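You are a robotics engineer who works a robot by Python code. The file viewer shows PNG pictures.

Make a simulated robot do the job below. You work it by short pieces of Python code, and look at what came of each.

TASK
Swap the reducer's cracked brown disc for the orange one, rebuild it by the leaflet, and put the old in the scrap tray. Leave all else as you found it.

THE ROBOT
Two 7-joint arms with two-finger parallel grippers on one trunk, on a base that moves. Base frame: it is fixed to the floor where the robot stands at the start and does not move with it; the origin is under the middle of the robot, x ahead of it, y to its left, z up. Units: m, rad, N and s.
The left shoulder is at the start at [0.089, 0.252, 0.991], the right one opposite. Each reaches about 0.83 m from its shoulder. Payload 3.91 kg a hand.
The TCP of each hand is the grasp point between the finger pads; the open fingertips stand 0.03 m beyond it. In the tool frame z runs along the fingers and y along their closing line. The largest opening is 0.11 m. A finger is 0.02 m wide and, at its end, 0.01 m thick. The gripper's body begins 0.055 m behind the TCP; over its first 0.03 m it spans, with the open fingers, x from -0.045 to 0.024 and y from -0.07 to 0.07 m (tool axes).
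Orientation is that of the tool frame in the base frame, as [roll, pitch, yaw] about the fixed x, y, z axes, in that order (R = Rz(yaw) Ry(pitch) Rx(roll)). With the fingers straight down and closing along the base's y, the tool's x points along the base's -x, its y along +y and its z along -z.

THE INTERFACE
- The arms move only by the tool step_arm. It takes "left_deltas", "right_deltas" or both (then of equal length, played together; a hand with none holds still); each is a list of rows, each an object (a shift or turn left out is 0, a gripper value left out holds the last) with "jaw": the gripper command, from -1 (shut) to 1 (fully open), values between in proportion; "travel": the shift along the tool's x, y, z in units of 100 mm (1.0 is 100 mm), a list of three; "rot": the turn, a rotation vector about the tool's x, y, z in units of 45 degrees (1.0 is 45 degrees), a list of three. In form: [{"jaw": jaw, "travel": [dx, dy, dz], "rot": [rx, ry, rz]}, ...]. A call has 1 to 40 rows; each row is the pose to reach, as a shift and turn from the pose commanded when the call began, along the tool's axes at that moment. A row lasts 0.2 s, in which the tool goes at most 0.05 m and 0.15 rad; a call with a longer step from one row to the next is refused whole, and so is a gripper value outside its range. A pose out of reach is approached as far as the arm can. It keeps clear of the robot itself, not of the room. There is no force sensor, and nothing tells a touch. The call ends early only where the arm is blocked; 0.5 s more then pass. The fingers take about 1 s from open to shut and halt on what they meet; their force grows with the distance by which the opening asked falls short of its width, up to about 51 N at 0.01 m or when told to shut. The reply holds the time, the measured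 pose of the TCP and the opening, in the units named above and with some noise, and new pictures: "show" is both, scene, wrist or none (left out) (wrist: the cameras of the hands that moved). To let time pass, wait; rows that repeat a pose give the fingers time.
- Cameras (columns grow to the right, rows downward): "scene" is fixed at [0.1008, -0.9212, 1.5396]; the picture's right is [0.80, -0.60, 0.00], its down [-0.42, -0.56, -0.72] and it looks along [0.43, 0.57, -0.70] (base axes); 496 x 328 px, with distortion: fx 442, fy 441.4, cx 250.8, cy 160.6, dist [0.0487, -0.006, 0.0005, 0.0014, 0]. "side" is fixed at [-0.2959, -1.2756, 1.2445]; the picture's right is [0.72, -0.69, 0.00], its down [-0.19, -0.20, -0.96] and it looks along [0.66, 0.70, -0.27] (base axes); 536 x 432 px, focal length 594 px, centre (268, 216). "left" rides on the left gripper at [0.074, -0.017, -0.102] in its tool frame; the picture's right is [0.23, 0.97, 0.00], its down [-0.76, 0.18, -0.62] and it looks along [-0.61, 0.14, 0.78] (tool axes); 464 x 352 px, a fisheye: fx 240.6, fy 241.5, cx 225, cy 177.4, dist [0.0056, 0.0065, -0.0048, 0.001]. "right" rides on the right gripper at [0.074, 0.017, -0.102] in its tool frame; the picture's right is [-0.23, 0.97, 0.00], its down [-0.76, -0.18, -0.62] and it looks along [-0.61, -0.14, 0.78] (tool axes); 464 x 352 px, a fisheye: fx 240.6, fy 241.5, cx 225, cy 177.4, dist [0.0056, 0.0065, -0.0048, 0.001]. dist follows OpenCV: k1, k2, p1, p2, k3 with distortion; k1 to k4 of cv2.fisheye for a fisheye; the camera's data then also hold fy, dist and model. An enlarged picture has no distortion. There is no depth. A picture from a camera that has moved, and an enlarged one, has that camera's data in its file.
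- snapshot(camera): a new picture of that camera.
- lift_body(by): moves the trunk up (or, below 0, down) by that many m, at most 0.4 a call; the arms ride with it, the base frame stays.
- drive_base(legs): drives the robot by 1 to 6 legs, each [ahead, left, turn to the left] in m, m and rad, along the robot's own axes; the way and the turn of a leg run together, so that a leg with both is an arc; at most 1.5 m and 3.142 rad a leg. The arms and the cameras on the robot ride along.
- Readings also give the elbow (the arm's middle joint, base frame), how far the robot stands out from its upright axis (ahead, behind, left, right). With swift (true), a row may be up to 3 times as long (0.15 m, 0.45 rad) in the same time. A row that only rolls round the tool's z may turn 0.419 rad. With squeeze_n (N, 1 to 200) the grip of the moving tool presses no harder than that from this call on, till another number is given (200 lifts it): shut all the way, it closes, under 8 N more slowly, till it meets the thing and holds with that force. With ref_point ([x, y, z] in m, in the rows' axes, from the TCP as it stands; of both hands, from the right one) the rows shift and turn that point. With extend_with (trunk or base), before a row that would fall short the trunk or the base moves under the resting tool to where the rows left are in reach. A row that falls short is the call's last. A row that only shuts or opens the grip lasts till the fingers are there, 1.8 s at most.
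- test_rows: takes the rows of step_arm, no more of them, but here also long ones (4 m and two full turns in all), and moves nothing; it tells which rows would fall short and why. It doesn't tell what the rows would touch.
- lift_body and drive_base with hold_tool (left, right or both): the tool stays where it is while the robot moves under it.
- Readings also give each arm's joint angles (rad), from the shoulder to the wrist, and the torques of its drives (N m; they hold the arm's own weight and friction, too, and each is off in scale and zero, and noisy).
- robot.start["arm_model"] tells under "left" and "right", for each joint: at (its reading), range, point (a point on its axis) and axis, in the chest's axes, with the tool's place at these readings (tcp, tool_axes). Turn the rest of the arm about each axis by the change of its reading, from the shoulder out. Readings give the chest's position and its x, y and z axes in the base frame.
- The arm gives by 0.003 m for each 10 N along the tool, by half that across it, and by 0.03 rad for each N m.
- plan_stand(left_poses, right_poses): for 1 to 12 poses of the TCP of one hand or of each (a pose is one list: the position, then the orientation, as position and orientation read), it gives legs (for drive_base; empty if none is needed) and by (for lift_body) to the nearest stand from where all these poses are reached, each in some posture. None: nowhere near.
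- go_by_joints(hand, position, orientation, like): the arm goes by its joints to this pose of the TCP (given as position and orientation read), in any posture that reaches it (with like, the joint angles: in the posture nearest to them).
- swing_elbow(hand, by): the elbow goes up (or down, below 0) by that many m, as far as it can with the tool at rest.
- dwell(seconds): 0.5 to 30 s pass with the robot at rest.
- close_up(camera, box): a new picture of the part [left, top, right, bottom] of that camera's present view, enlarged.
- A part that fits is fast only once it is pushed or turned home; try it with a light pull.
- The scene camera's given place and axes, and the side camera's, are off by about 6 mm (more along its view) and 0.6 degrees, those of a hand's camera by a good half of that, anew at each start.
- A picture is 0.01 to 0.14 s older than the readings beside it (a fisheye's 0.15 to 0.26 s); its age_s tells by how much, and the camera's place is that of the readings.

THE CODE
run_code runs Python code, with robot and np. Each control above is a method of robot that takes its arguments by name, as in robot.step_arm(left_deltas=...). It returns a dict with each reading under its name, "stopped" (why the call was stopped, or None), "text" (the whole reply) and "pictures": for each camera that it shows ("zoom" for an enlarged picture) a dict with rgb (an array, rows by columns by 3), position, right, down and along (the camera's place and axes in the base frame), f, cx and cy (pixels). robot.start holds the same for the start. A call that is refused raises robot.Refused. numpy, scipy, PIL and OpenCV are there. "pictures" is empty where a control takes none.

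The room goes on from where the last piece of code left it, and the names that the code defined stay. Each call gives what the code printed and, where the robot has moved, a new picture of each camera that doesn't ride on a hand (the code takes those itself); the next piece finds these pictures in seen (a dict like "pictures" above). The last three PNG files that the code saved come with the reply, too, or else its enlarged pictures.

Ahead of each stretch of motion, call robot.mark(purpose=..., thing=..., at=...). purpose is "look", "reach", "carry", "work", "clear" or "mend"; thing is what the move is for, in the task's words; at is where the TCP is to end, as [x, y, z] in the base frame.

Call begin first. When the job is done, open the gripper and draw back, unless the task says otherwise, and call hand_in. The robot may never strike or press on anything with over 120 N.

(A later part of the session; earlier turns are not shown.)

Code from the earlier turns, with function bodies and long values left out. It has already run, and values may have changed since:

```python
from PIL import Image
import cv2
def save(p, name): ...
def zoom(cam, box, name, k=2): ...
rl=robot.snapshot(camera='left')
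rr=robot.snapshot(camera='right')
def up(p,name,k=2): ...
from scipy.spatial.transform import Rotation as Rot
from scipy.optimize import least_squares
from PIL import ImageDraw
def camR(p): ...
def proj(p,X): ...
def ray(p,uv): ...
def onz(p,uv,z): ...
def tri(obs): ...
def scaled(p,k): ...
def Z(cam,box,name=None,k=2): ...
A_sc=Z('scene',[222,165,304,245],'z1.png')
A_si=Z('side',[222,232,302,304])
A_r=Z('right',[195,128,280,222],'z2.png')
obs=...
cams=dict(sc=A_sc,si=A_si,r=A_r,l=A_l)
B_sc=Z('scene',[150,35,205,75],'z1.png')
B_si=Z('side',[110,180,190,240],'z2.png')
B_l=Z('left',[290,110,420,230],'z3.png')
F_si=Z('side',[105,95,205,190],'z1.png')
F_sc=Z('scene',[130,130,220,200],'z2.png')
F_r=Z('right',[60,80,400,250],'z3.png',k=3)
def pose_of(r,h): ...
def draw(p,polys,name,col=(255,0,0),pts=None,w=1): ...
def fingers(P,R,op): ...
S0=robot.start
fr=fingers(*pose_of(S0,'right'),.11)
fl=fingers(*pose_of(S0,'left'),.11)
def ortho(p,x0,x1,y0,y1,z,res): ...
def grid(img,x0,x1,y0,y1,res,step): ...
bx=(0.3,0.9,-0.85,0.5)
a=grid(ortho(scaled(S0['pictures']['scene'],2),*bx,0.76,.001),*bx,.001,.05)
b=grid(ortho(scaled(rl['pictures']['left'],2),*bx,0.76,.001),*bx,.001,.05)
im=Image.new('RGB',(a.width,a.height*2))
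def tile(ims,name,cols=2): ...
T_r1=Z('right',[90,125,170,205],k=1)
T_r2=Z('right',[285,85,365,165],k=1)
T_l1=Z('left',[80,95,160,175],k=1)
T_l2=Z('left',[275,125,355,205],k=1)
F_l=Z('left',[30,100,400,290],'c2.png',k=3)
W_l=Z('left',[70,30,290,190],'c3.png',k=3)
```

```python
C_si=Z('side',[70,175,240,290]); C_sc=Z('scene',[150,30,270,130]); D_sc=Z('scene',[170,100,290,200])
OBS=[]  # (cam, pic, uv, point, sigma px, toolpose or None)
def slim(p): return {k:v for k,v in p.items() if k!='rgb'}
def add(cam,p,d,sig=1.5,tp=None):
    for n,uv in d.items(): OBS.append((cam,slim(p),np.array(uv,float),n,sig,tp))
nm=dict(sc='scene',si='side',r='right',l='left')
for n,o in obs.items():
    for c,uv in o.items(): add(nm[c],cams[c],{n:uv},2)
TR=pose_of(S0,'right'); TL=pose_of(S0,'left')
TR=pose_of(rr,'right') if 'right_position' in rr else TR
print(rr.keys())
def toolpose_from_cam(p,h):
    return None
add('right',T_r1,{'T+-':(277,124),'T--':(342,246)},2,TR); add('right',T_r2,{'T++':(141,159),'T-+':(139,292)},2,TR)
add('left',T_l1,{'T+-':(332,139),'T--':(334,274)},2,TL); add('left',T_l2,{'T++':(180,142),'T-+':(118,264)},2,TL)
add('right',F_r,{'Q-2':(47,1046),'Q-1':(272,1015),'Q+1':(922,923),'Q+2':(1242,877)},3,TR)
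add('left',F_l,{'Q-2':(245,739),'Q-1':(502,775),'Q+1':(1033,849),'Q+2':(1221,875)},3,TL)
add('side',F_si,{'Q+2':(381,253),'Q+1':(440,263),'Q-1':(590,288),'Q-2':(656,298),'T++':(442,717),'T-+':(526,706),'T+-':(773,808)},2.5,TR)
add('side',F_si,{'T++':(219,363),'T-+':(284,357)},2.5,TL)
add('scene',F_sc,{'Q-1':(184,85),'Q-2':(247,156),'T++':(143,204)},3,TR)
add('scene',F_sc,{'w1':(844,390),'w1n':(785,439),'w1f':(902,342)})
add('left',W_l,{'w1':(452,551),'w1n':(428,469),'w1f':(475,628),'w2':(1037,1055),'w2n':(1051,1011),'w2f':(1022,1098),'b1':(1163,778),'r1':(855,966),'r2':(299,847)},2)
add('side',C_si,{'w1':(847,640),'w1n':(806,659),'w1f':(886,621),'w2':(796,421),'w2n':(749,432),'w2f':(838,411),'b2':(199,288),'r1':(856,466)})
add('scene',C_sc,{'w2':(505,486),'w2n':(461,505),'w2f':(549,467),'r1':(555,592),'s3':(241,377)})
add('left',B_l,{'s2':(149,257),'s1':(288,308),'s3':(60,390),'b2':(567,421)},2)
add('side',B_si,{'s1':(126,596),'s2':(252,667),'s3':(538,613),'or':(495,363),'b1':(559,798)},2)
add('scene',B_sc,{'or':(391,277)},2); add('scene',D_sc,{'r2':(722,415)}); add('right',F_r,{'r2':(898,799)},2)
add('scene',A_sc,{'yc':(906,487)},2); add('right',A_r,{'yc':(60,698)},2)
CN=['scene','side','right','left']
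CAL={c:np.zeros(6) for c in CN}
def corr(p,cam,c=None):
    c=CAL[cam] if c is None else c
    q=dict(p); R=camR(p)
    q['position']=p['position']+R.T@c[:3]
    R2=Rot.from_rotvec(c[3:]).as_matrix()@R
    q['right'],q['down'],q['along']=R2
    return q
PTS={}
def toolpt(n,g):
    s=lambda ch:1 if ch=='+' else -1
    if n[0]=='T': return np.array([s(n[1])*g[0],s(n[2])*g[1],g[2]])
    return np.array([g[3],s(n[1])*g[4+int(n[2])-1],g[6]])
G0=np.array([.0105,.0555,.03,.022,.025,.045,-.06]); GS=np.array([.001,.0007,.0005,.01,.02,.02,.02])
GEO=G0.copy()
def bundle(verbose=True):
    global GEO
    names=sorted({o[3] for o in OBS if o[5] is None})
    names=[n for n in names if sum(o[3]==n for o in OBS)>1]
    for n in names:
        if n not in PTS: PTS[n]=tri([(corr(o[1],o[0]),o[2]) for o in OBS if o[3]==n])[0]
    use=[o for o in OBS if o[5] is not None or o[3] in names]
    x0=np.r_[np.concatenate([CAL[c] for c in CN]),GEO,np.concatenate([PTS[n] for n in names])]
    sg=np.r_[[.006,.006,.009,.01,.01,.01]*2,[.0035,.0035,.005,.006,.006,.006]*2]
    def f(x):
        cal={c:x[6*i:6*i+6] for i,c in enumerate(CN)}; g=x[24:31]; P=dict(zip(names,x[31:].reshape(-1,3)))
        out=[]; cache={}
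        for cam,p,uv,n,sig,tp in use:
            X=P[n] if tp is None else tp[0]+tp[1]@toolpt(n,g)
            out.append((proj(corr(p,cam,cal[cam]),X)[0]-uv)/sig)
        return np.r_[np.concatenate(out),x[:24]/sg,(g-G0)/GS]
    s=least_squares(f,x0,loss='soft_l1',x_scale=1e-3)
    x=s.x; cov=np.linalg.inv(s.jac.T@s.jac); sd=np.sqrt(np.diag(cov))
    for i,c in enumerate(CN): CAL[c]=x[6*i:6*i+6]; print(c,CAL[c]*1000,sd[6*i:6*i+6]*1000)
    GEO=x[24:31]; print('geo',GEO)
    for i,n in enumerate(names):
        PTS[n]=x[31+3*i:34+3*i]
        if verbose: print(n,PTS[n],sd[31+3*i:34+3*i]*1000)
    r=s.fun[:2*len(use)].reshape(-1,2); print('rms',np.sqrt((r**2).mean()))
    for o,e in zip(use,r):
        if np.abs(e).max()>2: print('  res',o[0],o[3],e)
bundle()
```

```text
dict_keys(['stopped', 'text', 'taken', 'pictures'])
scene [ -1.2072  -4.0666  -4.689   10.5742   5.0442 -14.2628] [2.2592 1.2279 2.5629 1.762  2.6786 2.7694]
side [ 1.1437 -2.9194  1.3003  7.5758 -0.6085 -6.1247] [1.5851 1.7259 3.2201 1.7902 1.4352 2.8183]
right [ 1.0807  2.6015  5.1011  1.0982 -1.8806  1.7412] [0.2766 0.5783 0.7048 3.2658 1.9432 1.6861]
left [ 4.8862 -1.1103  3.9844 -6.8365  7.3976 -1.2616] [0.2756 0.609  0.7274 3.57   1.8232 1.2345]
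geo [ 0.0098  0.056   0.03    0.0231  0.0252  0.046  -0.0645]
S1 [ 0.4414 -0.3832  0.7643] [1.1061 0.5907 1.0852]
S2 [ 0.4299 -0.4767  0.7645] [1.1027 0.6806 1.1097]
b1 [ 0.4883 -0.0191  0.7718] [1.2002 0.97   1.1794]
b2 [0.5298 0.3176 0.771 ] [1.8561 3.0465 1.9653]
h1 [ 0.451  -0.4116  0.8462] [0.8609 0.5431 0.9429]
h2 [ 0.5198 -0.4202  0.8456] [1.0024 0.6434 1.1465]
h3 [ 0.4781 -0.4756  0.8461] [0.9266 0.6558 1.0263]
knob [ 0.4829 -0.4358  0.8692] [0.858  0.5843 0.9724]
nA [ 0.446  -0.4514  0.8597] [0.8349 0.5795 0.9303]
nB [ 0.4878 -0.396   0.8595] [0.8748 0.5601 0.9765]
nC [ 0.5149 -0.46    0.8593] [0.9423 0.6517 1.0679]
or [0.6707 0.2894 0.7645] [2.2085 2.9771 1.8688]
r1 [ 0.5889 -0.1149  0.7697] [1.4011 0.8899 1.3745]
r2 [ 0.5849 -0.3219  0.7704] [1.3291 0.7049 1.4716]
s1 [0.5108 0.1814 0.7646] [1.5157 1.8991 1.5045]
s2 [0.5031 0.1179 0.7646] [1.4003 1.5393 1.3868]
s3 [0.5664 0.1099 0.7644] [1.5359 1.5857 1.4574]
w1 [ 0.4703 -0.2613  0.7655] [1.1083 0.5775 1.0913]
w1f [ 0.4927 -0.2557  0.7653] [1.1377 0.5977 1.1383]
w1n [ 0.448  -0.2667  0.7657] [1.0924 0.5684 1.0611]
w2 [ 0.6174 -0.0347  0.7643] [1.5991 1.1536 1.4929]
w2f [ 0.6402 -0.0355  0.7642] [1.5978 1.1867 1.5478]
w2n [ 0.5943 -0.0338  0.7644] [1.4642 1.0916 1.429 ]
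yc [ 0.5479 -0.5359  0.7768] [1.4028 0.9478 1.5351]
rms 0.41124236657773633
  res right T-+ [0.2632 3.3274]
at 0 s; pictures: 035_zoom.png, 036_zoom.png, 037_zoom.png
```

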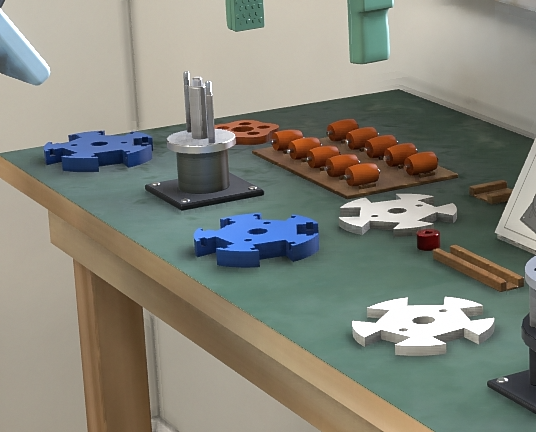

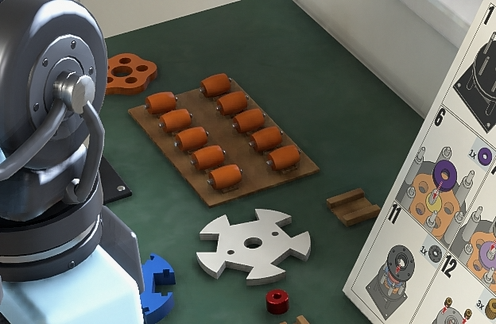

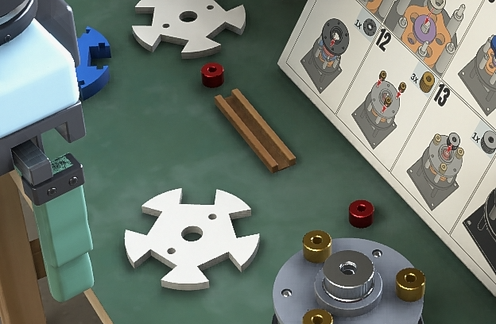

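```python
C0=np.mean([PTS[k][:2] for k in 'nA nB nC h1 h2 h3'.split()],0); print(C0,[ (round(np.linalg.norm(PTS[k][:2]-C0),4), round(np.degrees(np.arctan2(*(PTS[k][:2]-C0)[::-1])),1)) for k in 'nA nB nC h1 h2 h3'.split()])
def circ(c,r,z,n=60):
    t=np.linspace(0,2*np.pi,n); return np.c_[c[0]+r*np.cos(t),c[1]+r*np.sin(t),np.full(n,z)]
def on_axis(p,uv,c):
    # point of ray in the vertical plane through c facing camera -> (lateral, z)
    d=ray(p,uv); n=np.r_[c[:2]-p['position'][:2],0]; n/=np.linalg.norm(n)
    X=p['position']+d*((np.r_[c[:2],0]-p['position'])@n)/(d@n)
    return round(float((X[:2]-c[:2])@np.array([n[1],-n[0]])),4), round(float(X[2]),4)
def on_cyl(p,uv,c,r):
    d=ray(p,uv); o=p['position'][:2]-c[:2]; a=d[:2]@d[:2]; b=o@d[:2]; t=(-b-np.sqrt(b*b-a*(o@o-r*r)))/a
    return p['position']+t*d
p=corr(A_si,'side')
for n,uv in dict(knobL=(421,75),knobR=(616,75),knobmidL=(428,125),knobmidR=(609,125),flangeL=(420,155),bossL=(389,162),bossR=(649,162),coverL=(230,205),coverR=(807,210),coverLb=(231,237),plateL=(217,425),plateR=(822,425)).items(): print(n,on_axis(p,uv,C0))
for n,uv in dict(L=(361,205),R=(479,205),Lb=(362,270)).items(): print('nA',n,on_axis(p,uv,PTS['nA']))
pin3=PTS['h3']
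for n,uv in dict(L=(622,400),R=(699,400),bot=(624,478)).items(): print('roller',n,on_axis(p,uv,pin3))
print('cover front top/bot',on_cyl(p,(520,301),C0,.0487),on_cyl(p,(520,333),C0,.0487))
print('plate front top/bot',on_cyl(p,(520,527),C0,.051),on_cyl(p,(520,565),C0,.051))
print('boss front top/bot',on_cyl(p,(520,201),C0,.022),on_cyl(p,(520,240),C0,.022))
print('knob front top/bot',on_cyl(p,(520,103),C0,.0163),on_cyl(p,(520,184),C0,.0163))
print('brown top/bot',on_cyl(p,(530,425),C0,.034),on_cyl(p,(530,472),C0,.034))
print('blue top/bot',on_cyl(p,(540,338),C0,.030),on_cyl(p,(540,383),C0,.030))
print('base plate corner', onz(p,(447,858),0.759), 'screw',PTS['S2'])
Z('side',[232,250,287,280],'z1.png')
Z('side',[240,230,285,262],'z2.png')
Z('right',[218,180,258,220],'z3.png')
```

```text
[ 0.4829 -0.4358] [(np.float64(0.0401), np.float64(-157.1)), (np.float64(0.0401), np.float64(83.0)), (np.float64(0.04), np.float64(-37.1)), (np.float64(0.04), np.float64(142.9)), (np.float64(0.04), np.float64(22.9)), (np.float64(0.0401), np.float64(-96.9))]
knobL (-0.0163, 0.8689)
knobR (0.0167, 0.8685)
knobmidL (-0.0152, 0.8599)
knobmidR (0.0154, 0.8596)
flangeL (-0.0166, 0.8546)
bossL (-0.0219, 0.8534)
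bossR (0.0222, 0.8529)
coverL (-0.049, 0.846)
coverR (0.049, 0.844)
coverLb (-0.0489, 0.8402)
plateL (-0.052, 0.8061)
plateR (0.0517, 0.8049)
nA L (-0.0094, 0.8586)
nA R (0.01, 0.8583)
nA Lb (-0.0094, 0.8473)
roller L (-0.0066, 0.8223)
roller R (0.0062, 0.8222)
roller bot (-0.0063, 0.8084)
cover front top/bot [ 0.4499 -0.4716  0.846 ] [ 0.4499 -0.4716  0.8404]
plate front top/bot [ 0.4481 -0.473   0.8073] [ 0.448  -0.473   0.8006]
boss front top/bot [ 0.4682 -0.4521  0.8539] [ 0.4681 -0.4521  0.847 ]
knob front top/bot [ 0.4722 -0.448   0.8692] [ 0.4721 -0.4479  0.8549]
brown top/bot [ 0.461  -0.4618  0.8186] [ 0.4609 -0.4617  0.8103]
blue top/bot [ 0.4651 -0.4599  0.8325] [ 0.4651 -0.4599  0.8245]
base plate corner [ 0.423  -0.4819  0.759 ] screw [ 0.4299 -0.4767  0.7645]
at 0 s; pictures: z1.png, z2.png, z3.png
```

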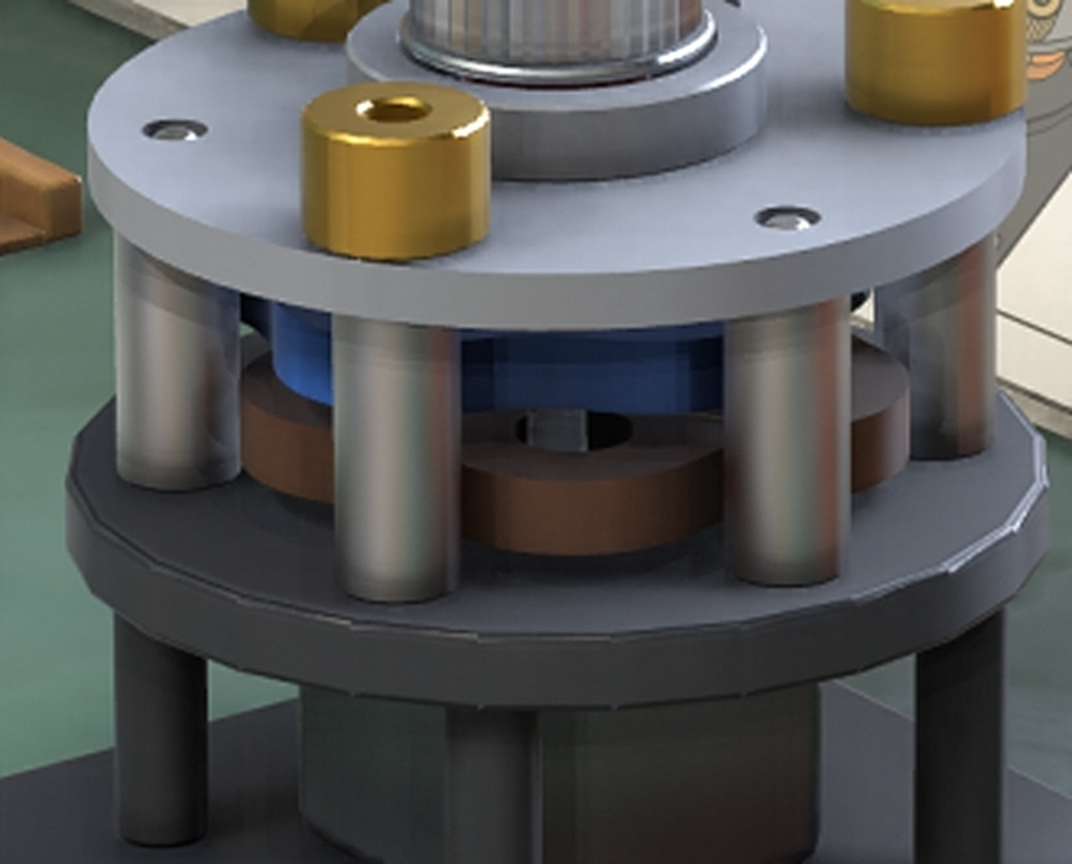

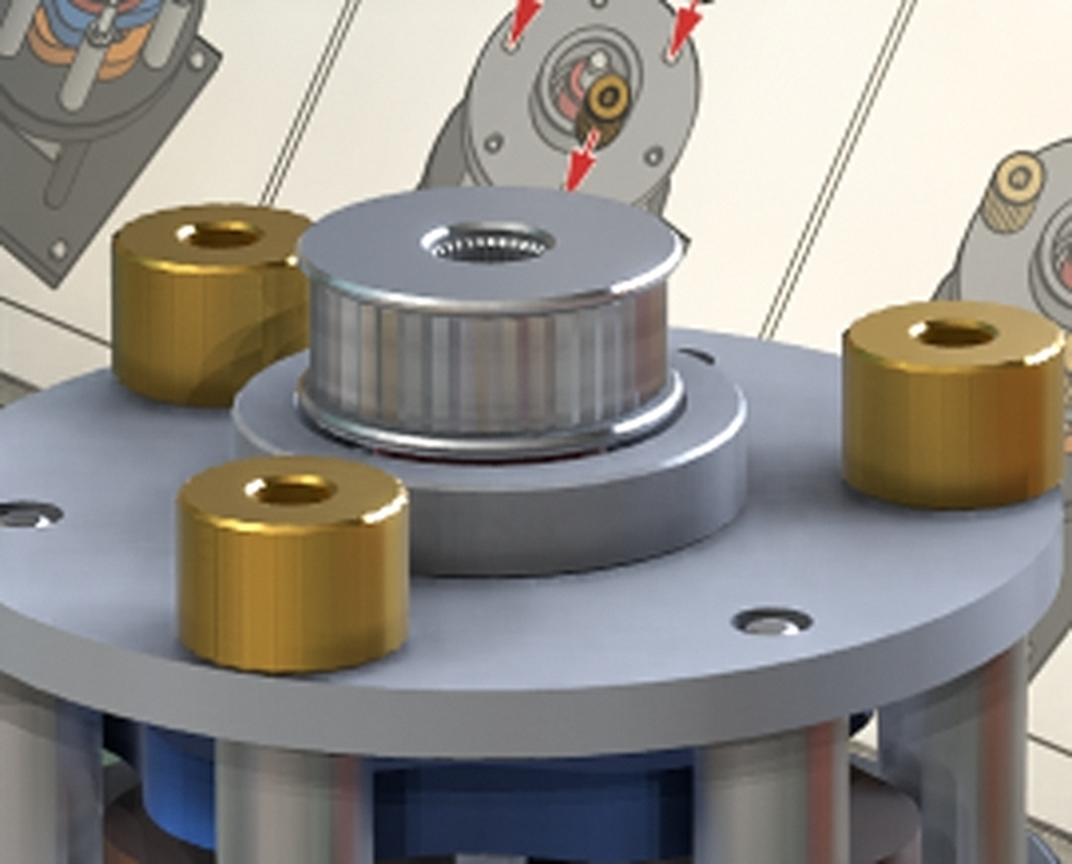

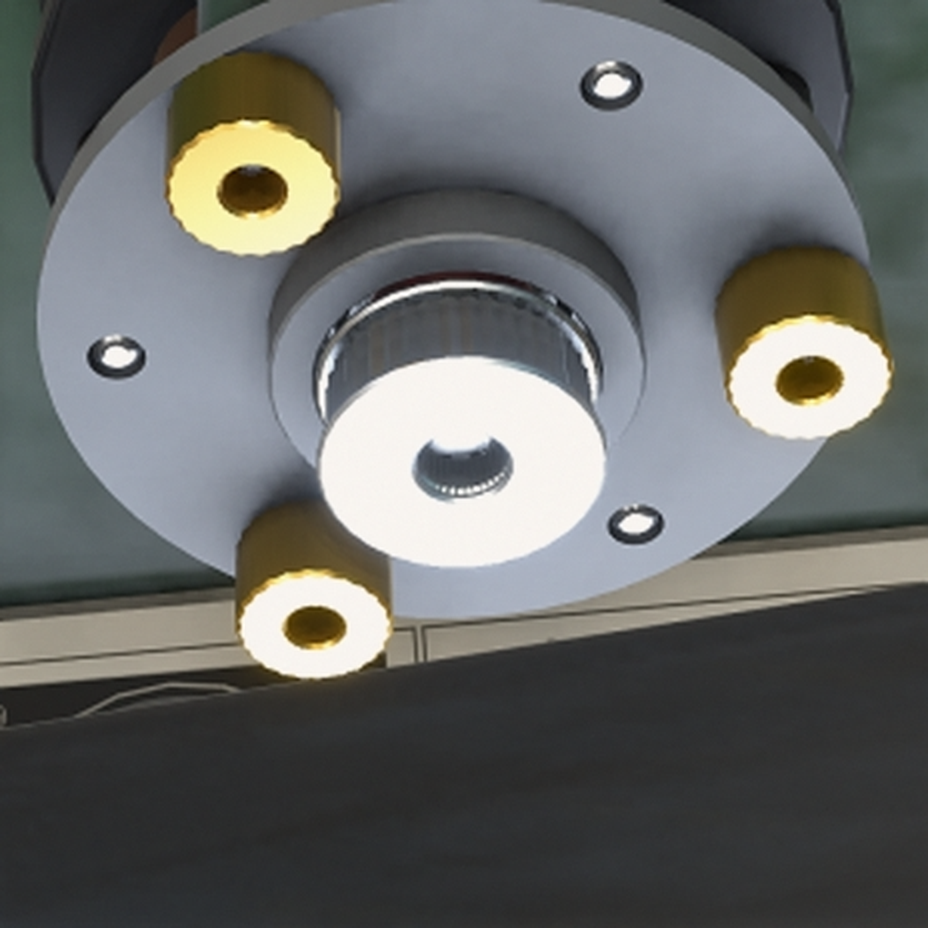

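```python
def ori(yaw_deg): return [np.pi,0,float((np.pi+np.radians(yaw_deg)+np.pi)%(2*np.pi)-np.pi)]
def P6(x,y,z,yaw): return [x,y,z]+ori(yaw)
L=[P6(.671,.289,.79,0),P6(.671,.289,.9,0),P6(.483,-.436,.84,-37),P6(.483,-.436,.92,-37)]
R_=[P6(.483,-.436,.84,-37),P6(.483,-.436,.95,23),P6(.48,-.14,.79,0),P6(.61,-.64,.80,0),P6(.61,-.64,.93,0),P6(.42,-.53,.79,0),P6(.55,-.2,.79,0)]
r=robot.plan_stand(left_poses=L,right_poses=R_); print(r)
r=robot.plan_stand(right_poses=R_); print(r)
r=robot.test_rows(right_deltas=[{'travel':[-2.0,-0.23,1.0]}]); print(r)
```

```text
{'stopped': None, 'text': 'legs: [[0.225, -0.225, 0.0], [0.0, 0.0, -0.262]]\nby: 0.2', 'legs': [[0.225, -0.225, 0.0], [0.0, 0.0, -0.262]], 'by': 0.2, 'pictures': {}}
{'stopped': None, 'text': 'legs: [[0.15, -0.075, 0.0]]\nby: 0.0', 'legs': [[0.15, -0.075, 0.0]], 'by': 0.0, 'pictures': {}}
{'stopped': None, 'text': 'every row is in reach', 'every row is in reach': '', 'pictures': {}}
at 0 s; pictures: scene, side
```

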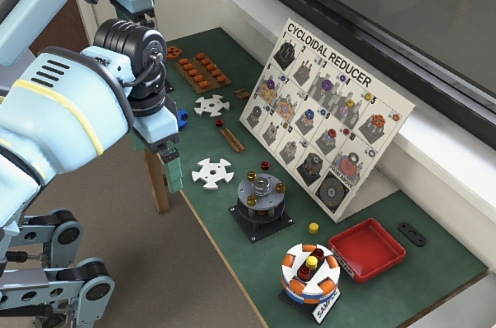

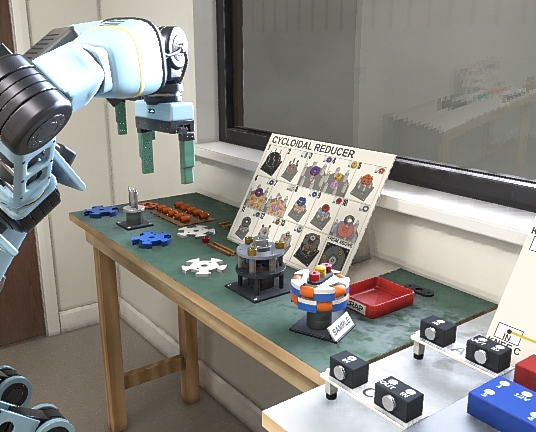

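```python
RD=np.diag([-1.,1,-1])
def Ry(yaw): return Rot.from_euler('z',yaw,degrees=True).as_matrix()@RD
CMD={'right':[np.array(S0['right_position']),Ry(0)],'left':[np.array(S0['left_position']),Ry(0)]}
def row(h,P,R,jaw=None,ref=None):
    P0,R0=ref or CMD[h]
    d={'travel':[float(v) for v in R0.T@(np.array(P)-P0)/.1],'rot':[float(v) for v in Rot.from_matrix(R0.T@R).as_rotvec()/(np.pi/4)]}
    if jaw is not None: d['jaw']=float(np.clip(jaw,-1,1))
    return d
def test(h,poses,base=(0,0,0)):
    Rb=Rot.from_euler('z',base[2],degrees=True).as_matrix()
    rows=[row(h,Rb.T@(np.array(p[:3])-np.r_[base[:2],0]),Rb.T@Ry(p[3])) for p in poses]
    return robot.test_rows(**{h+'_deltas':rows})['text']
Lp=[(.6,.25,1.0,0),(.671,.289,.79,0),(.671,.289,.92,0),(.5,-.1,.95,-20),(.483,-.436,.95,-37),(.483,-.436,.84,-37)]
Rp=[(.483,-.436,.95,0),(.483,-.436,.84,-37),(.483,-.436,.95,23),(.48,-.14,.93,0),(.48,-.14,.79,0),(.48,-.14,.93,0),(.61,-.64,.93,0),(.61,-.64,.80,0),(.61,-.64,.93,0),(.42,-.53,.79,0)]
for b in [(0,0,0),(.05,-.2,0),(.1,-.2,0),(.15,-.22,-10)]:
    print(b,'\n L',test('left',Lp,b),'\n R',test('right',Rp,b))
```

```text
(0, 0, 0) 
 L left hand would fall short: row 5, 6 (row 5: the arm would meet the robot's body; short by 0.32 m and 0.297 rad; no clear posture reaches the last pose from here; it does with the base 0.0 m ahead and -0.3 to the left; with extend_with the robot looks for a place from which the rows are in reach) 
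 R right hand would fall short: row 4, 6, 7, 8, 9 (row 4: the arm would meet the other arm; short by 0.025 m and 0.035 rad; another posture of the arm reaches the last pose; with extend_with the robot looks for a place from which the rows are in reach)
(0.05, -0.2, 0) 
 L left hand would fall short: row 3, 5, 6 (row 3: joint 7 at its end (1 is at the shoulder); short by 0.039 m and 0.0 rad; no clear posture reaches the last pose from here; it does with the base 0.0 m ahead and -0.1 to the left; it does with the tool turned by [-0.524, -0.07, 0.0] rad about the base axes; with extend_with the robot looks for a place from which the rows are in reach) 
 R right hand would fall short: row 4, 5, 6, 7 (row 4: the arm would meet the other arm; short by 0.256 m and 0.349 rad; another posture of the arm reaches the last pose; with extend_with the robot looks for a place from which the rows are in reach)
(0.1, -0.2, 0) 
 L left hand would fall short: row 5, 6 (row 5: the arm would meet the robot's body; short by 0.095 m and 0.07 rad; no clear posture reaches the last pose from here; it does with the base 0.0 m ahead and -0.1 to the left; it does with the tool turned by [-0.419, 0.314, 0.0] rad about the base axes; with extend_with the robot looks for a place from which the rows are in reach) 
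 R right hand would fall short: row 4, 5, 6, 7, 10 (row 4: the arm would meet the other arm; short by 0.244 m and 0.332 rad; the last pose is in reach with the trunk moved by 0.05 m; with extend_with the robot looks for a place from which the rows are in reach)
(0.15, -0.22, -10) 
 L left hand would fall short: row 1, 2, 5, 6 (row 1: the arm would meet the robot's body; short by 0.631 m and 0.175 rad; another posture of the arm reaches the last pose; with extend_with the robot looks for a place from which the rows are in reach) 
 R right hand would fall short: row 1, 2, 3, 4, 5, 6, 7, 8, 9, 10 (row 1: the arm would meet the other arm; short by 0.006 m and 0.0 rad; the last pose is in reach with the trunk moved by 0.1 m; with extend_with the robot looks for a place from which the rows are in reach)
at 0 s; pictures: scene, side
```

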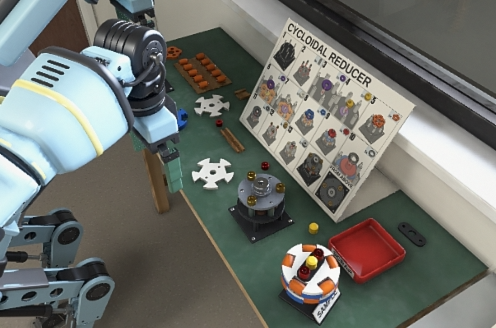

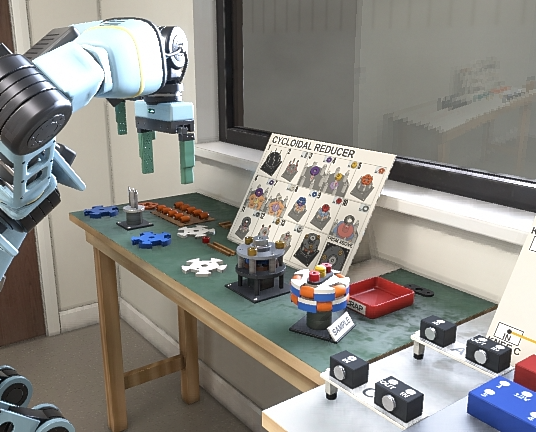

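```python
E_sc=Z('scene',[265,195,425,328],'z1.png',k=2)
E_si=Z('side',[275,255,425,360],'z2.png',k=2)
bx=(0.33,0.73,-0.82,0.2); res=.0007
pr=corr(scaled(rr['pictures']['right'],2),'right'); pl=corr(scaled(rl['pictures']['left'],2),'left'); ps=corr(scaled(S0['pictures']['scene'],2),'scene')
ims=[grid(ortho(q,*bx,0.759,res),*bx,res,.05) for q in (ps,pl)]
tile(ims,'z3.png',1)
```

```text
at 0 s; pictures: z1.png, z2.png, z3.png
```

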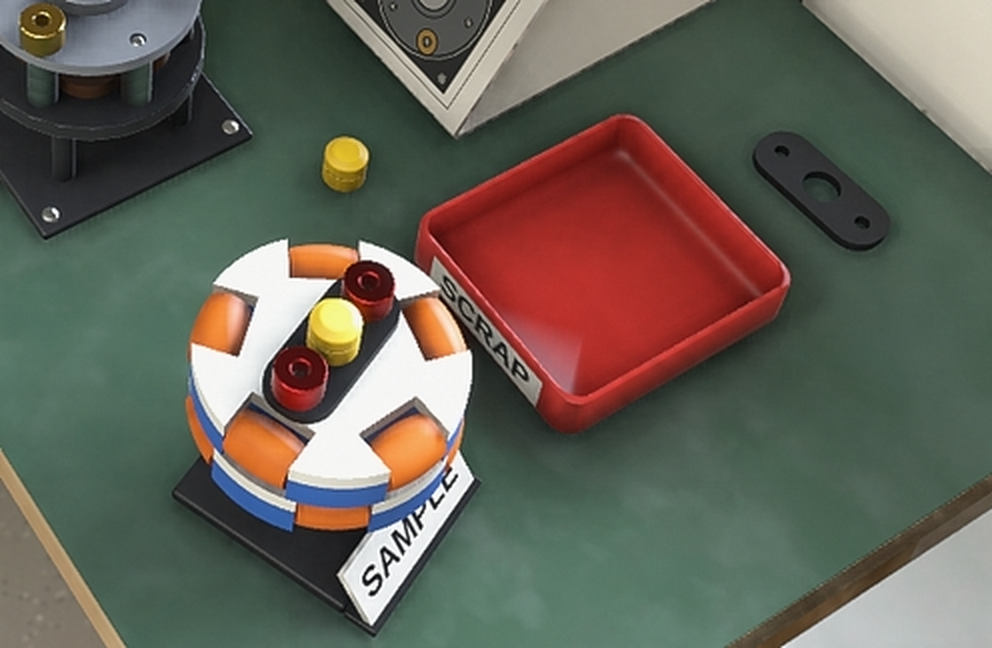

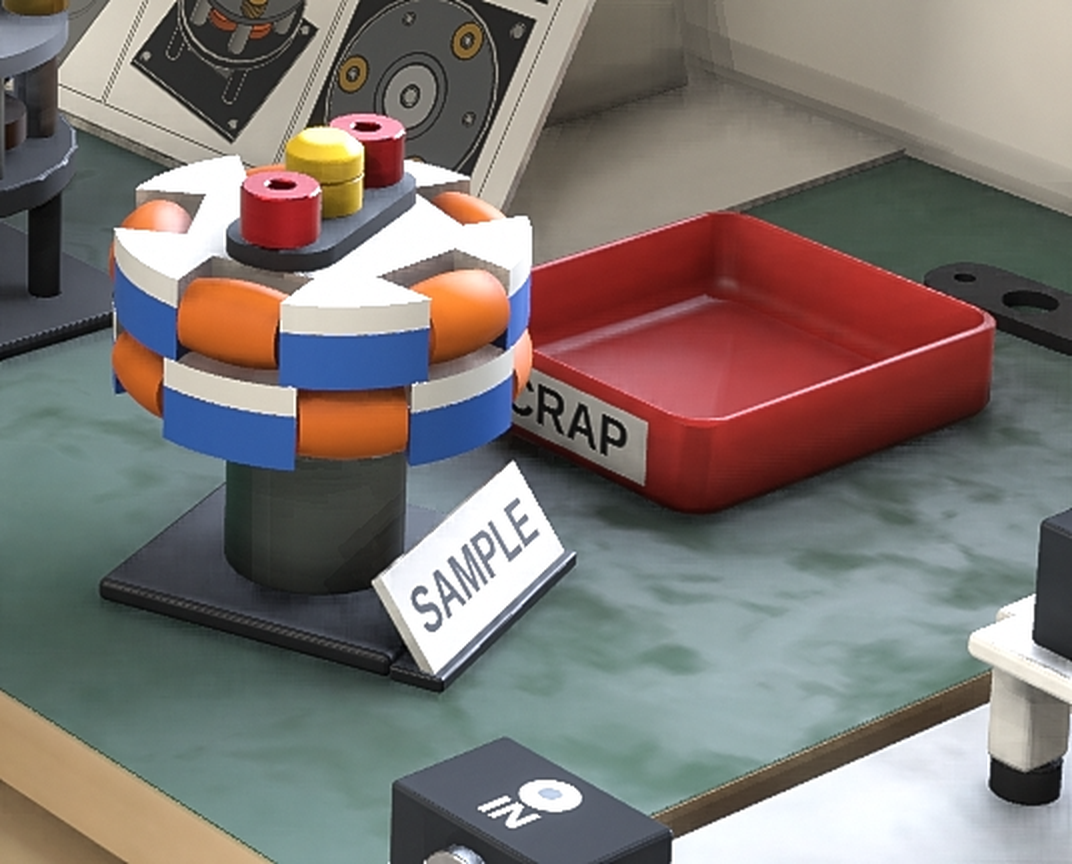

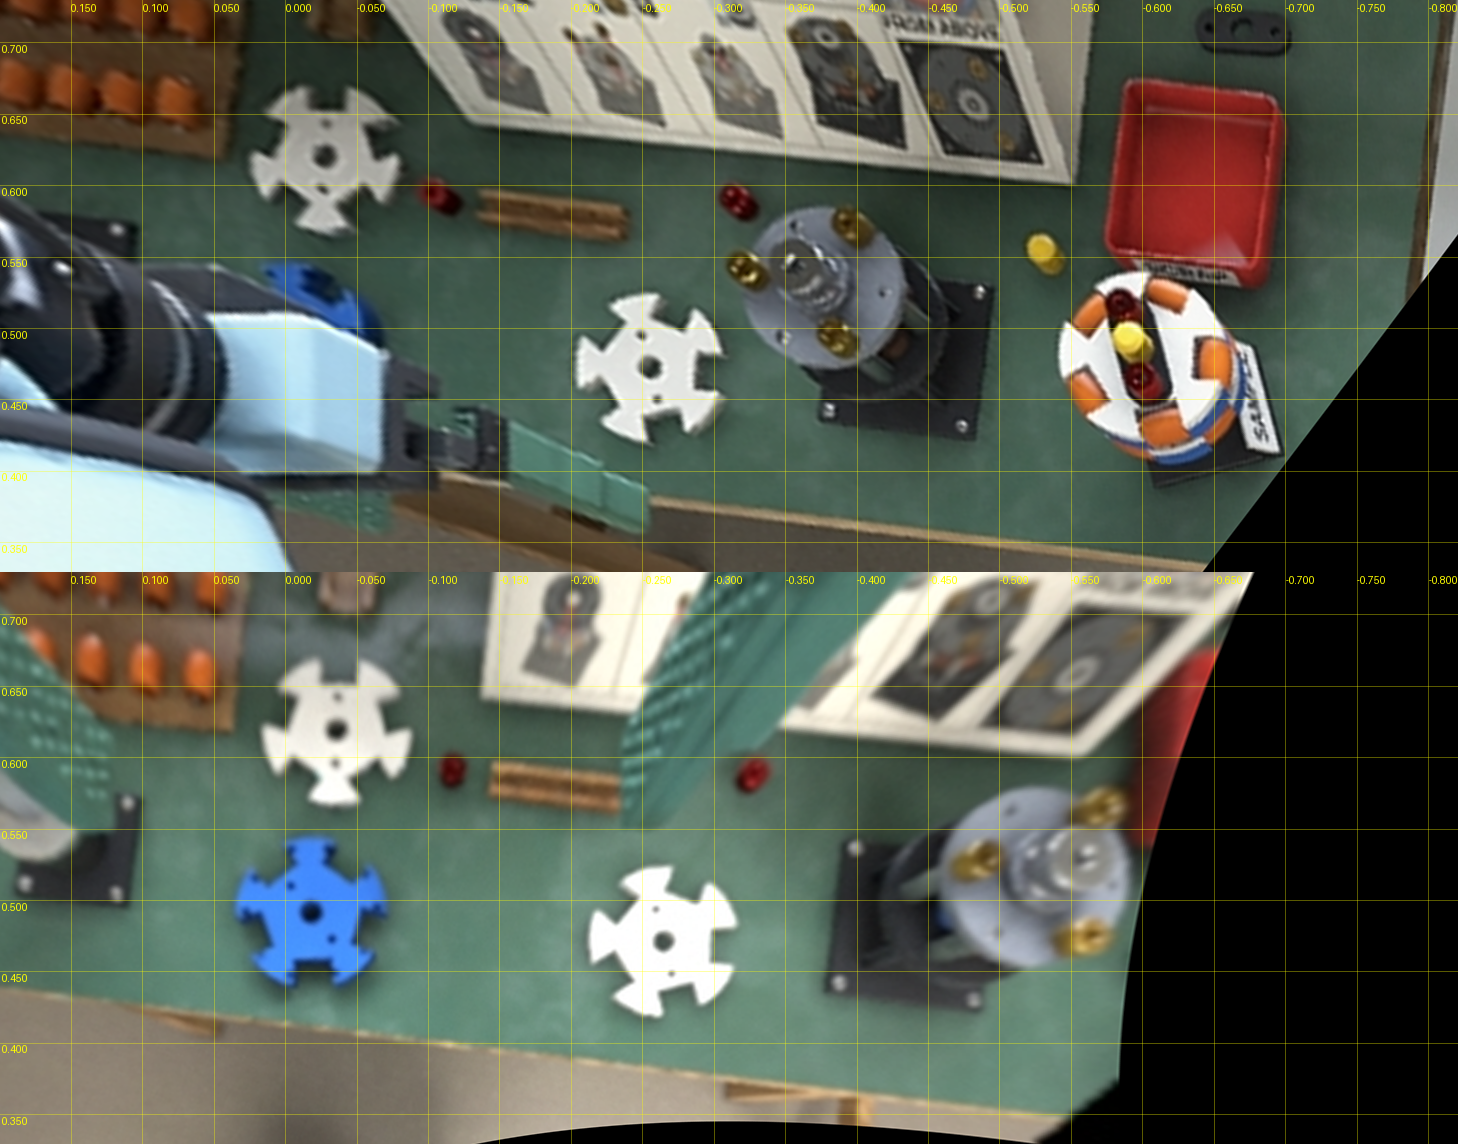

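```python
a=corr(E_sc,'scene'); b=corr(E_si,'side')
for n,u,v in [('sample top',(336,315),(325,136)),('sample nut',(298,368),(281,185)),('wheel corner',(290,474),(281,307)),('tray near',(575,403),(715,425)),('tray right',(788,275),(993,318)),('tray far',(622,116),(725,212))]:
    print(n,*tri([(a,u),(b,v)]))
print('tray left',onz(a,(420,225),.784))
print('leaflet corner',onz(a,(457,135),.759))
ps0=corr(S0['pictures']['scene'],'scene'); pi0=corr(S0['pictures']['side'],'side')
print('leaflet top R',tri([(ps0,(415,105)),(pi0,(396,156))]),'top L',tri([(ps0,(289,19)),(pi0,(272,133))]))
print('table corner', tri([(corr(F_r,'right'),(77,575)),(pi0,(318,372))]))
# table height from stains/edges
print(tri([(corr(D_sc,'scene'),(548,346)),(corr(C_si,'side'),(1004,582))]))
print(tri([(corr(A_sc,'scene'),(408,636)),(corr(A_si,'side'),(447,858))]))
```

```text
sample top [ 0.437  -0.6378  0.8761] [np.float64(0.2), np.float64(0.2)]
sample nut [ 0.4141 -0.6438  0.8714] [np.float64(0.5), np.float64(0.5)]
wheel corner [ 0.3915 -0.6655  0.8534] [np.float64(0.2), np.float64(0.2)]
tray near [ 0.5303 -0.6876  0.7858] [np.float64(1.9), np.float64(1.9)]
tray right [ 0.643  -0.6987  0.7847] [np.float64(0.2), np.float64(0.2)]
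tray far [ 0.6517 -0.6021  0.7851] [np.float64(1.3), np.float64(1.3)]
tray left [ 0.5412 -0.5879  0.784 ]
leaflet corner [ 0.6032 -0.552   0.759 ]
leaflet top R (array([ 0.7545, -0.5654,  1.0184]), [np.float64(0.2), np.float64(0.2)]) top L (array([ 0.7874, -0.1574,  1.0225]), [np.float64(1.3), np.float64(1.3)])
table corner (array([ 0.3168, -0.7451,  0.7668]), [np.float64(2.7), np.float64(2.7)])
(array([ 0.5618, -0.2401,  0.7588]), [np.float64(0.3), np.float64(0.3)])
(array([ 0.4222, -0.4829,  0.7596]), [np.float64(0.1), np.float64(0.1)])
at 0 s; pictures: none, as the robot has not moved
```

```python
def test2(Lp,Rp,base=(0,0,0)):
    Rb=Rot.from_euler('z',base[2],degrees=True).as_matrix()
    n=max(len(Lp),len(Rp)); Lp=Lp+[Lp[-1]]*(n-len(Lp)); Rp=Rp+[Rp[-1]]*(n-len(Rp))
    f=lambda h,ps:[row(h,Rb.T@(np.array(p[:3])-np.r_[base[:2],0]),Rb.T@Ry(p[3])) for p in ps]
    try: return robot.test_rows(left_deltas=f('left',Lp),right_deltas=f('right',Rp))['text']
    except robot.Refused as e: return 'REF '+str(e)
Lp=[(.5,.25,1.02,0)]
for b in [(0,0,0),(.04,-.03,0),(.07,-.05,0)]:
    print(b)
    print(' a',test2(Lp,[(.40,-.43,1.03,0),(.483,-.436,.95,0),(.483,-.436,.84,-37),(.483,-.436,.95,23),(.385,-.51,.93,0),(.385,-.51,.79,0),(.39,-.39,.79,0),(.44,-.4,.93,0),(.592,-.644,.93,0),(.592,-.644,.795,0)],b))
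    print(' b',test2(Lp,[(.40,-.43,1.03,0),(.483,-.436,.95,0),(.455,-.138,.93,0),(.455,-.138,.79,0),(.54,-.11,.79,0),(.54,-.11,.9,0),(.462,.072,.9,0),(.462,.072,.79,0)],b))
    print(' c',test2([(.5,.25,1.02,0),(.671,.289,.9,0),(.671,.289,.79,0),(.671,.289,.93,0),(.462,.072,.93,0),(.462,.072,.79,0)],[(.40,-.43,1.03,0)],b))
```

```text
(0, 0, 0)
 a right hand would fall short: row 9 (row 9: the arm is stretched; short by 0.008 m and 0.0 rad; another posture of the arm reaches the last pose; with extend_with the robot looks for a place from which the rows are in reach)
 b right hand would fall short: row 5, 6, 7, 8 (row 5: joint 2 at its end (1 is at the shoulder); short by 0.042 m and 0.0 rad; another posture of the arm reaches the last pose; with extend_with the robot looks for a place from which the rows are in reach)
 c every row is in reach
(0.04, -0.03, 0)
 a left hand would fall short: row 1, 2, 3, 4, 5, 6, 7, 8, 9, 10 (row 1: the arm would meet the robot's body; short by 0.301 m and 0.0 rad; another posture of the arm reaches the last pose; with extend_with the robot looks for a place from which the rows are in reach)
 b left hand would fall short: row 1, 2, 3, 4 (row 1: the arm would meet the robot's body; short by 0.301 m and 0.0 rad; another posture of the arm reaches the last pose; with extend_with the robot looks for a place from which the rows are in reach)
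right hand would fall short: row 3, 5, 6, 7, 8 (row 3: the arm would meet the other arm; short by 0.021 m and 0.0 rad; another posture of the arm reaches the last pose; with extend_with the robot looks for a place from which the rows are in reach)
 c left hand would fall short: row 1 (row 1: the arm would meet the robot's body; short by 0.301 m and 0.0 rad; another posture of the arm reaches the last pose; with extend_with the robot looks for a place from which the rows are in reach)
(0.07, -0.05, 0)
 a left hand would fall short: row 1, 2, 3, 4, 5, 6, 7, 8, 9, 10 (row 1: the arm would meet the robot's body; short by 0.364 m and 0.0 rad; another posture of the arm reaches the last pose; with extend_with the robot looks for a place from which the rows are in reach)
right hand would fall short: row 7 (row 7: joint 4 at its end (1 is at the shoulder); short by 0.021 m and 0.0 rad; another posture of the arm reaches the last pose; with extend_with the robot looks for a place from which the rows are in reach)
 b left hand would fall short: row 1, 2, 3, 4, 5, 6, 7, 8 (row 1: the arm would meet the robot's body; short by 0.364 m and 0.0 rad; another posture of the arm reaches the last pose; with extend_with the robot looks for a place from which the rows are in reach)
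right hand would fall short: row 3, 4, 5, 6, 7, 8 (row 3: the arm would meet the other arm; short by 0.079 m and 0.0 rad; another posture of the arm reaches the last pose; with extend_with the robot looks for a place from which the rows are in reach)
 c left hand would fall short: row 1 (row 1: the arm would meet the robot's body; short by 0.364 m and 0.0 rad; another posture of the arm reaches the last pose; with extend_with the robot looks for a place from which the rows are in reach)
at 0 s; pictures: scene, side
```

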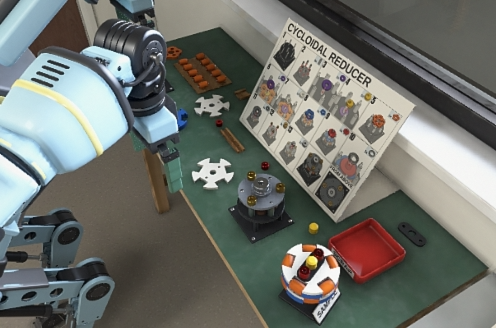

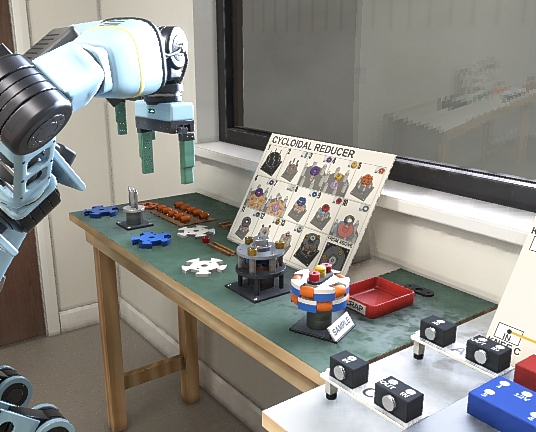

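```python
AM=robot.start['arm_model']
CH=[np.array(S0['chest position']),np.array(S0['chest axes']).T]
def rodr(a,t):
    K=np.array([[0,-a[2],a[1]],[a[2],0,-a[0]],[-a[1],a[0],0]]); return np.eye(3)+np.sin(t)*K+(1-np.cos(t))*K@K
def fk(h,q,ch=None,full=False):
    m=AM[h]; ch=ch or CH; R=np.eye(3); t=np.zeros(3); pts=[]; axs=[]
    for i in range(7):
        a=np.array(m['axis'][i]); a/=np.linalg.norm(a); p=np.array(m['point'][i])
        pts.append(ch[0]+ch[1]@(R@p+t)); axs.append(ch[1]@R@a)
        Ri=rodr(a,q[i]-m['at'][i]); t=R@(p-Ri@p)+t; R=R@Ri
    P=ch[0]+ch[1]@(R@np.array(m['tcp'])+t); Rt=ch[1]@R@np.array(m['tool_axes']).T
    return (P,Rt,np.array(pts),np.array(axs)) if full else (P,Rt)
print(fk('right',S0['right_joint angles'],full=True)[:3])
def ik(h,P,R,q0,ch=None,it=150,pull=.15):
    rg=np.array(AM[h]['range']); q=np.array(q0,float); mid=rg.mean(1); half=(rg[:,1]-rg[:,0])/2
    for k in range(it):
        p,r,pts,ax=fk(h,q,ch,True); e=np.r_[P-p,.3*Rot.from_matrix(R@r.T).as_rotvec()]
        J=np.vstack([np.cross(ax,p-pts).T,.3*ax.T]); Ji=J.T@np.linalg.inv(J@J.T+1e-4*np.eye(6))
        g=-((q-mid)/half)**5
        dq=Ji@e+(pull*(np.eye(7)-Ji@J)@g if k<it-15 else 0); dq*=min(1,.2/np.abs(dq).max())
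        q=np.clip(q+dq,rg[:,0],rg[:,1])
    return q,np.linalg.norm(e),np.minimum(q-rg[:,0],rg[:,1]-q).min(),pts[3]
rng=np.random.default_rng(0)
for tgt in [(.483,-.436,.87,0),(.54,-.11,.79,0),(.462,.072,.79,0)]:
    sols=[]
    for k in range(25):
        rg=np.array(AM['right']['range']); q,e,mg,el=ik('right',np.array(tgt[:3]),Ry(tgt[3]),rng.uniform(rg[:,0],rg[:,1]))
        if e<1e-3 and not any(np.abs(q-s[0]).max()<.35 for s in sols): sols.append((q,mg,el))
    print(tgt)
    for s in sorted(sols,key=lambda s:-s[1]): print('  ',s[0].round(2),round(s[1],2),s[2])
```

```text
(array([ 0.2812, -0.412 ,  1.0515]), array([[-1.    ,  0.0011,  0.0001],
       [ 0.0011,  1.    ,  0.0008],
       [-0.0001,  0.0007, -1.    ]]), array([[ 0.0891, -0.1811,  0.9912],
       [ 0.0891, -0.2511,  0.9912],
       [ 0.0544, -0.3304,  1.0409],
       [-0.001 , -0.5167,  1.1727],
       [ 0.0931, -0.4972,  1.2091],
       [ 0.2812, -0.4121,  1.2416],
       [ 0.2811, -0.4121,  1.1865]]))
(0.483, -0.436, 0.87, 0)
   [ 0.04  2.01  0.54  1.82  1.9  -1.39  0.46] 0.55 [ 0.1981 -0.5452  1.1062]
   [-0.02  1.98  0.63  1.82 -1.28  1.43 -2.67] 0.33 [ 0.198  -0.55    1.0932]
   [ 2.22  1.29 -1.38  1.82 -1.52  1.77 -2.61] 0.24 [ 0.2084 -0.5631  0.9984]
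   [ 1.89  1.25 -0.98  1.82  1.55 -1.88  0.53] 0.13 [ 0.2156 -0.5595  0.9679]
(0.54, -0.11, 0.79, 0)
   [ 2.19  0.5  -1.59  1.68  1.56 -1.55  1.18] 0.46 [ 0.3961 -0.3829  0.988 ]
(0.462, 0.072, 0.79, 0)
   [ 2.26  0.04 -1.67  1.58 -1.51  1.47 -1.6 ] 0.44 [ 0.4223 -0.2329  1.0079]
   [ 2.12  0.04 -1.51  1.58  1.49 -1.63  1.54] 0.38 [ 0.4218 -0.2336  0.9657]
at 0 s; pictures: none, as the robot has not moved
```

```python
qt,e,mg,el=ik('right',np.array([.478,-.436,.965]),Ry(0),[2.22,1.29,-1.38,1.82,1.6,-1.8,.5]); print(qt,e,mg,el)
q0=np.array(S0['right_joint angles'])
for s in np.linspace(0,1,9):
    P,R,pts,_=fk('right',q0+s*(qt-q0),full=True); print(round(s,2),P,R[:,2],pts[3])
for tgt in [(.483,-.436,.84,-37),(.483,-.436,.93,-37),(.483,-.436,.93,-97),(.39,-.475,.79,0),(.39,-.475,.93,0),(.43,-.535,.79,-97),(.43,-.535,.93,-97),(.58,-.637,.80,-37),(.58,-.637,.91,-37),(.446,-.451,.885,0),(.453,-.14,.92,0)]:
    q,e,mg,el=ik('right',np.array(tgt[:3]),Ry(tgt[3]),qt); print(tgt,q.round(2),round(e,4),round(mg,2),el)
p=corr(B_sc,'scene'); c=onz(p,(391,277),.767); print('orange',c)
for uv in [(408,223),(492,261),(438,321)]:
    v=onz(p,uv,.767)-c; print(np.linalg.norm(v),np.degrees(np.arctan2(v[1],v[0])))
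print('rack corners',onz(p,(424,467),.762),onz(p,(945,314),.762), 'roller', onz(p,(590,420),.778))
print(tri([(p,(424,467)),(corr(B_si,'side'),(537,457))]))
```

```text
[ 2.4606  1.2326 -1.3943  1.7324  1.7329 -1.9689  0.5402] 1.7785105456275583e-16 0.03824296700113705 [ 0.2215 -0.5552  1.0314]
0.0 [ 0.2812 -0.412   1.0515] [ 0.0001  0.0008 -1.    ] [-0.001  -0.5167  1.1727]
0.12 [ 0.2893 -0.4439  1.0372] [ 0.0488  0.0915 -0.9946] [-0.0015 -0.5419  1.1284]
0.25 [ 0.3037 -0.4667  1.0168] [ 0.0762  0.1676 -0.9829] [ 0.0106 -0.5615  1.0865]
0.38 [ 0.3251 -0.4793  0.9946] [ 0.0823  0.2234 -0.9712] [ 0.034  -0.5752  1.0504]
0.5 [ 0.3525 -0.482   0.9744] [ 0.0706  0.2523 -0.965 ] [ 0.0665 -0.5829  1.0232]
0.62 [ 0.384  -0.4762  0.9596] [ 0.0476  0.2481 -0.9675] [ 0.1049 -0.5844  1.007 ]
0.75 [ 0.4168 -0.4645  0.9523] [ 0.0222  0.2057 -0.9783] [ 0.1459 -0.5801  1.003 ]
0.88 [ 0.4488 -0.4501  0.9539] [ 0.0038  0.1226 -0.9924] [ 0.1859 -0.5702  1.0114]
1.0 [ 0.478 -0.436  0.965] [-0.  0. -1.] [ 0.2215 -0.5552  1.0314]
(0.483, -0.436, 0.84, -37) [ 2.12  1.3  -1.35  1.84  1.58 -1.71  1.18] 0.0 0.3 [ 0.2055 -0.5642  0.9877]
(0.483, -0.436, 0.93, -37) [ 2.37  1.25 -1.39  1.76  1.69 -1.9   1.18] 0.0 0.11 [ 0.2184 -0.558   1.0184]
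(0.483, -0.436, 0.93, -97) [ 2.38  1.25 -1.4   1.76  1.69 -1.89  2.23] 0.0 0.11 [ 0.2181 -0.558   1.0191]
(0.39, -0.475, 0.79, 0) [ 1.56  1.63 -0.99  2.08  1.57 -1.5   0.46] 0.0 0.43 [ 0.1023 -0.5848  1.0016]
(0.39, -0.475, 0.93, 0) [ 1.96  1.54 -0.91  2.    1.75 -1.95  0.49] 0.0 0.06 [ 0.1266 -0.5829  1.0008]
(0.43, -0.535, 0.79, -97) [ 1.7   1.55 -1.09  1.81  1.56 -1.55  1.95] 0.0 0.46 [ 0.1253 -0.5832  0.987 ]
(0.43, -0.535, 0.93, -97) [ 2.15  1.47 -1.13  1.73  1.63 -1.96  1.96] 0.0 0.04 [ 0.1488 -0.5797  1.0011]
(0.58, -0.637, 0.8, -37) [ 2.11  0.98 -1.34  0.67  1.42 -1.62  0.32] 0.0 0.38 [ 0.2984 -0.5112  0.9781]
(0.58, -0.637, 0.91, -37) [ 2.37  0.9  -1.4   0.52  1.36 -1.81  0.25] 0.0 0.2 [ 0.3147 -0.4938  1.0339]
(0.446, -0.451, 0.885, 0) [ 2.15  1.4  -1.25  1.92  1.65 -1.82  0.53] 0.0 0.18 [ 0.1743 -0.5741  0.9959]
(0.453, -0.14, 0.92, 0) [ 2.45  0.66 -1.49  1.99  1.85 -1.7   1.36] 0.0 0.31 [ 0.3617 -0.4308  1.0619]
orange [0.6688 0.2852 0.767 ]
0.021161389649748407 50.523337897865396
0.02091584775063619 -21.237994070971208
0.020854730016657448 -92.79229897106428
rack corners [0.6415 0.2261 0.762 ] [0.7545 0.2093 0.762 ] roller [0.6647 0.197  0.778 ]
(array([0.6438, 0.2308, 0.7588]), [np.float64(0.0), np.float64(0.0)])
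at 0 s; pictures: none, as the robot has not moved
```

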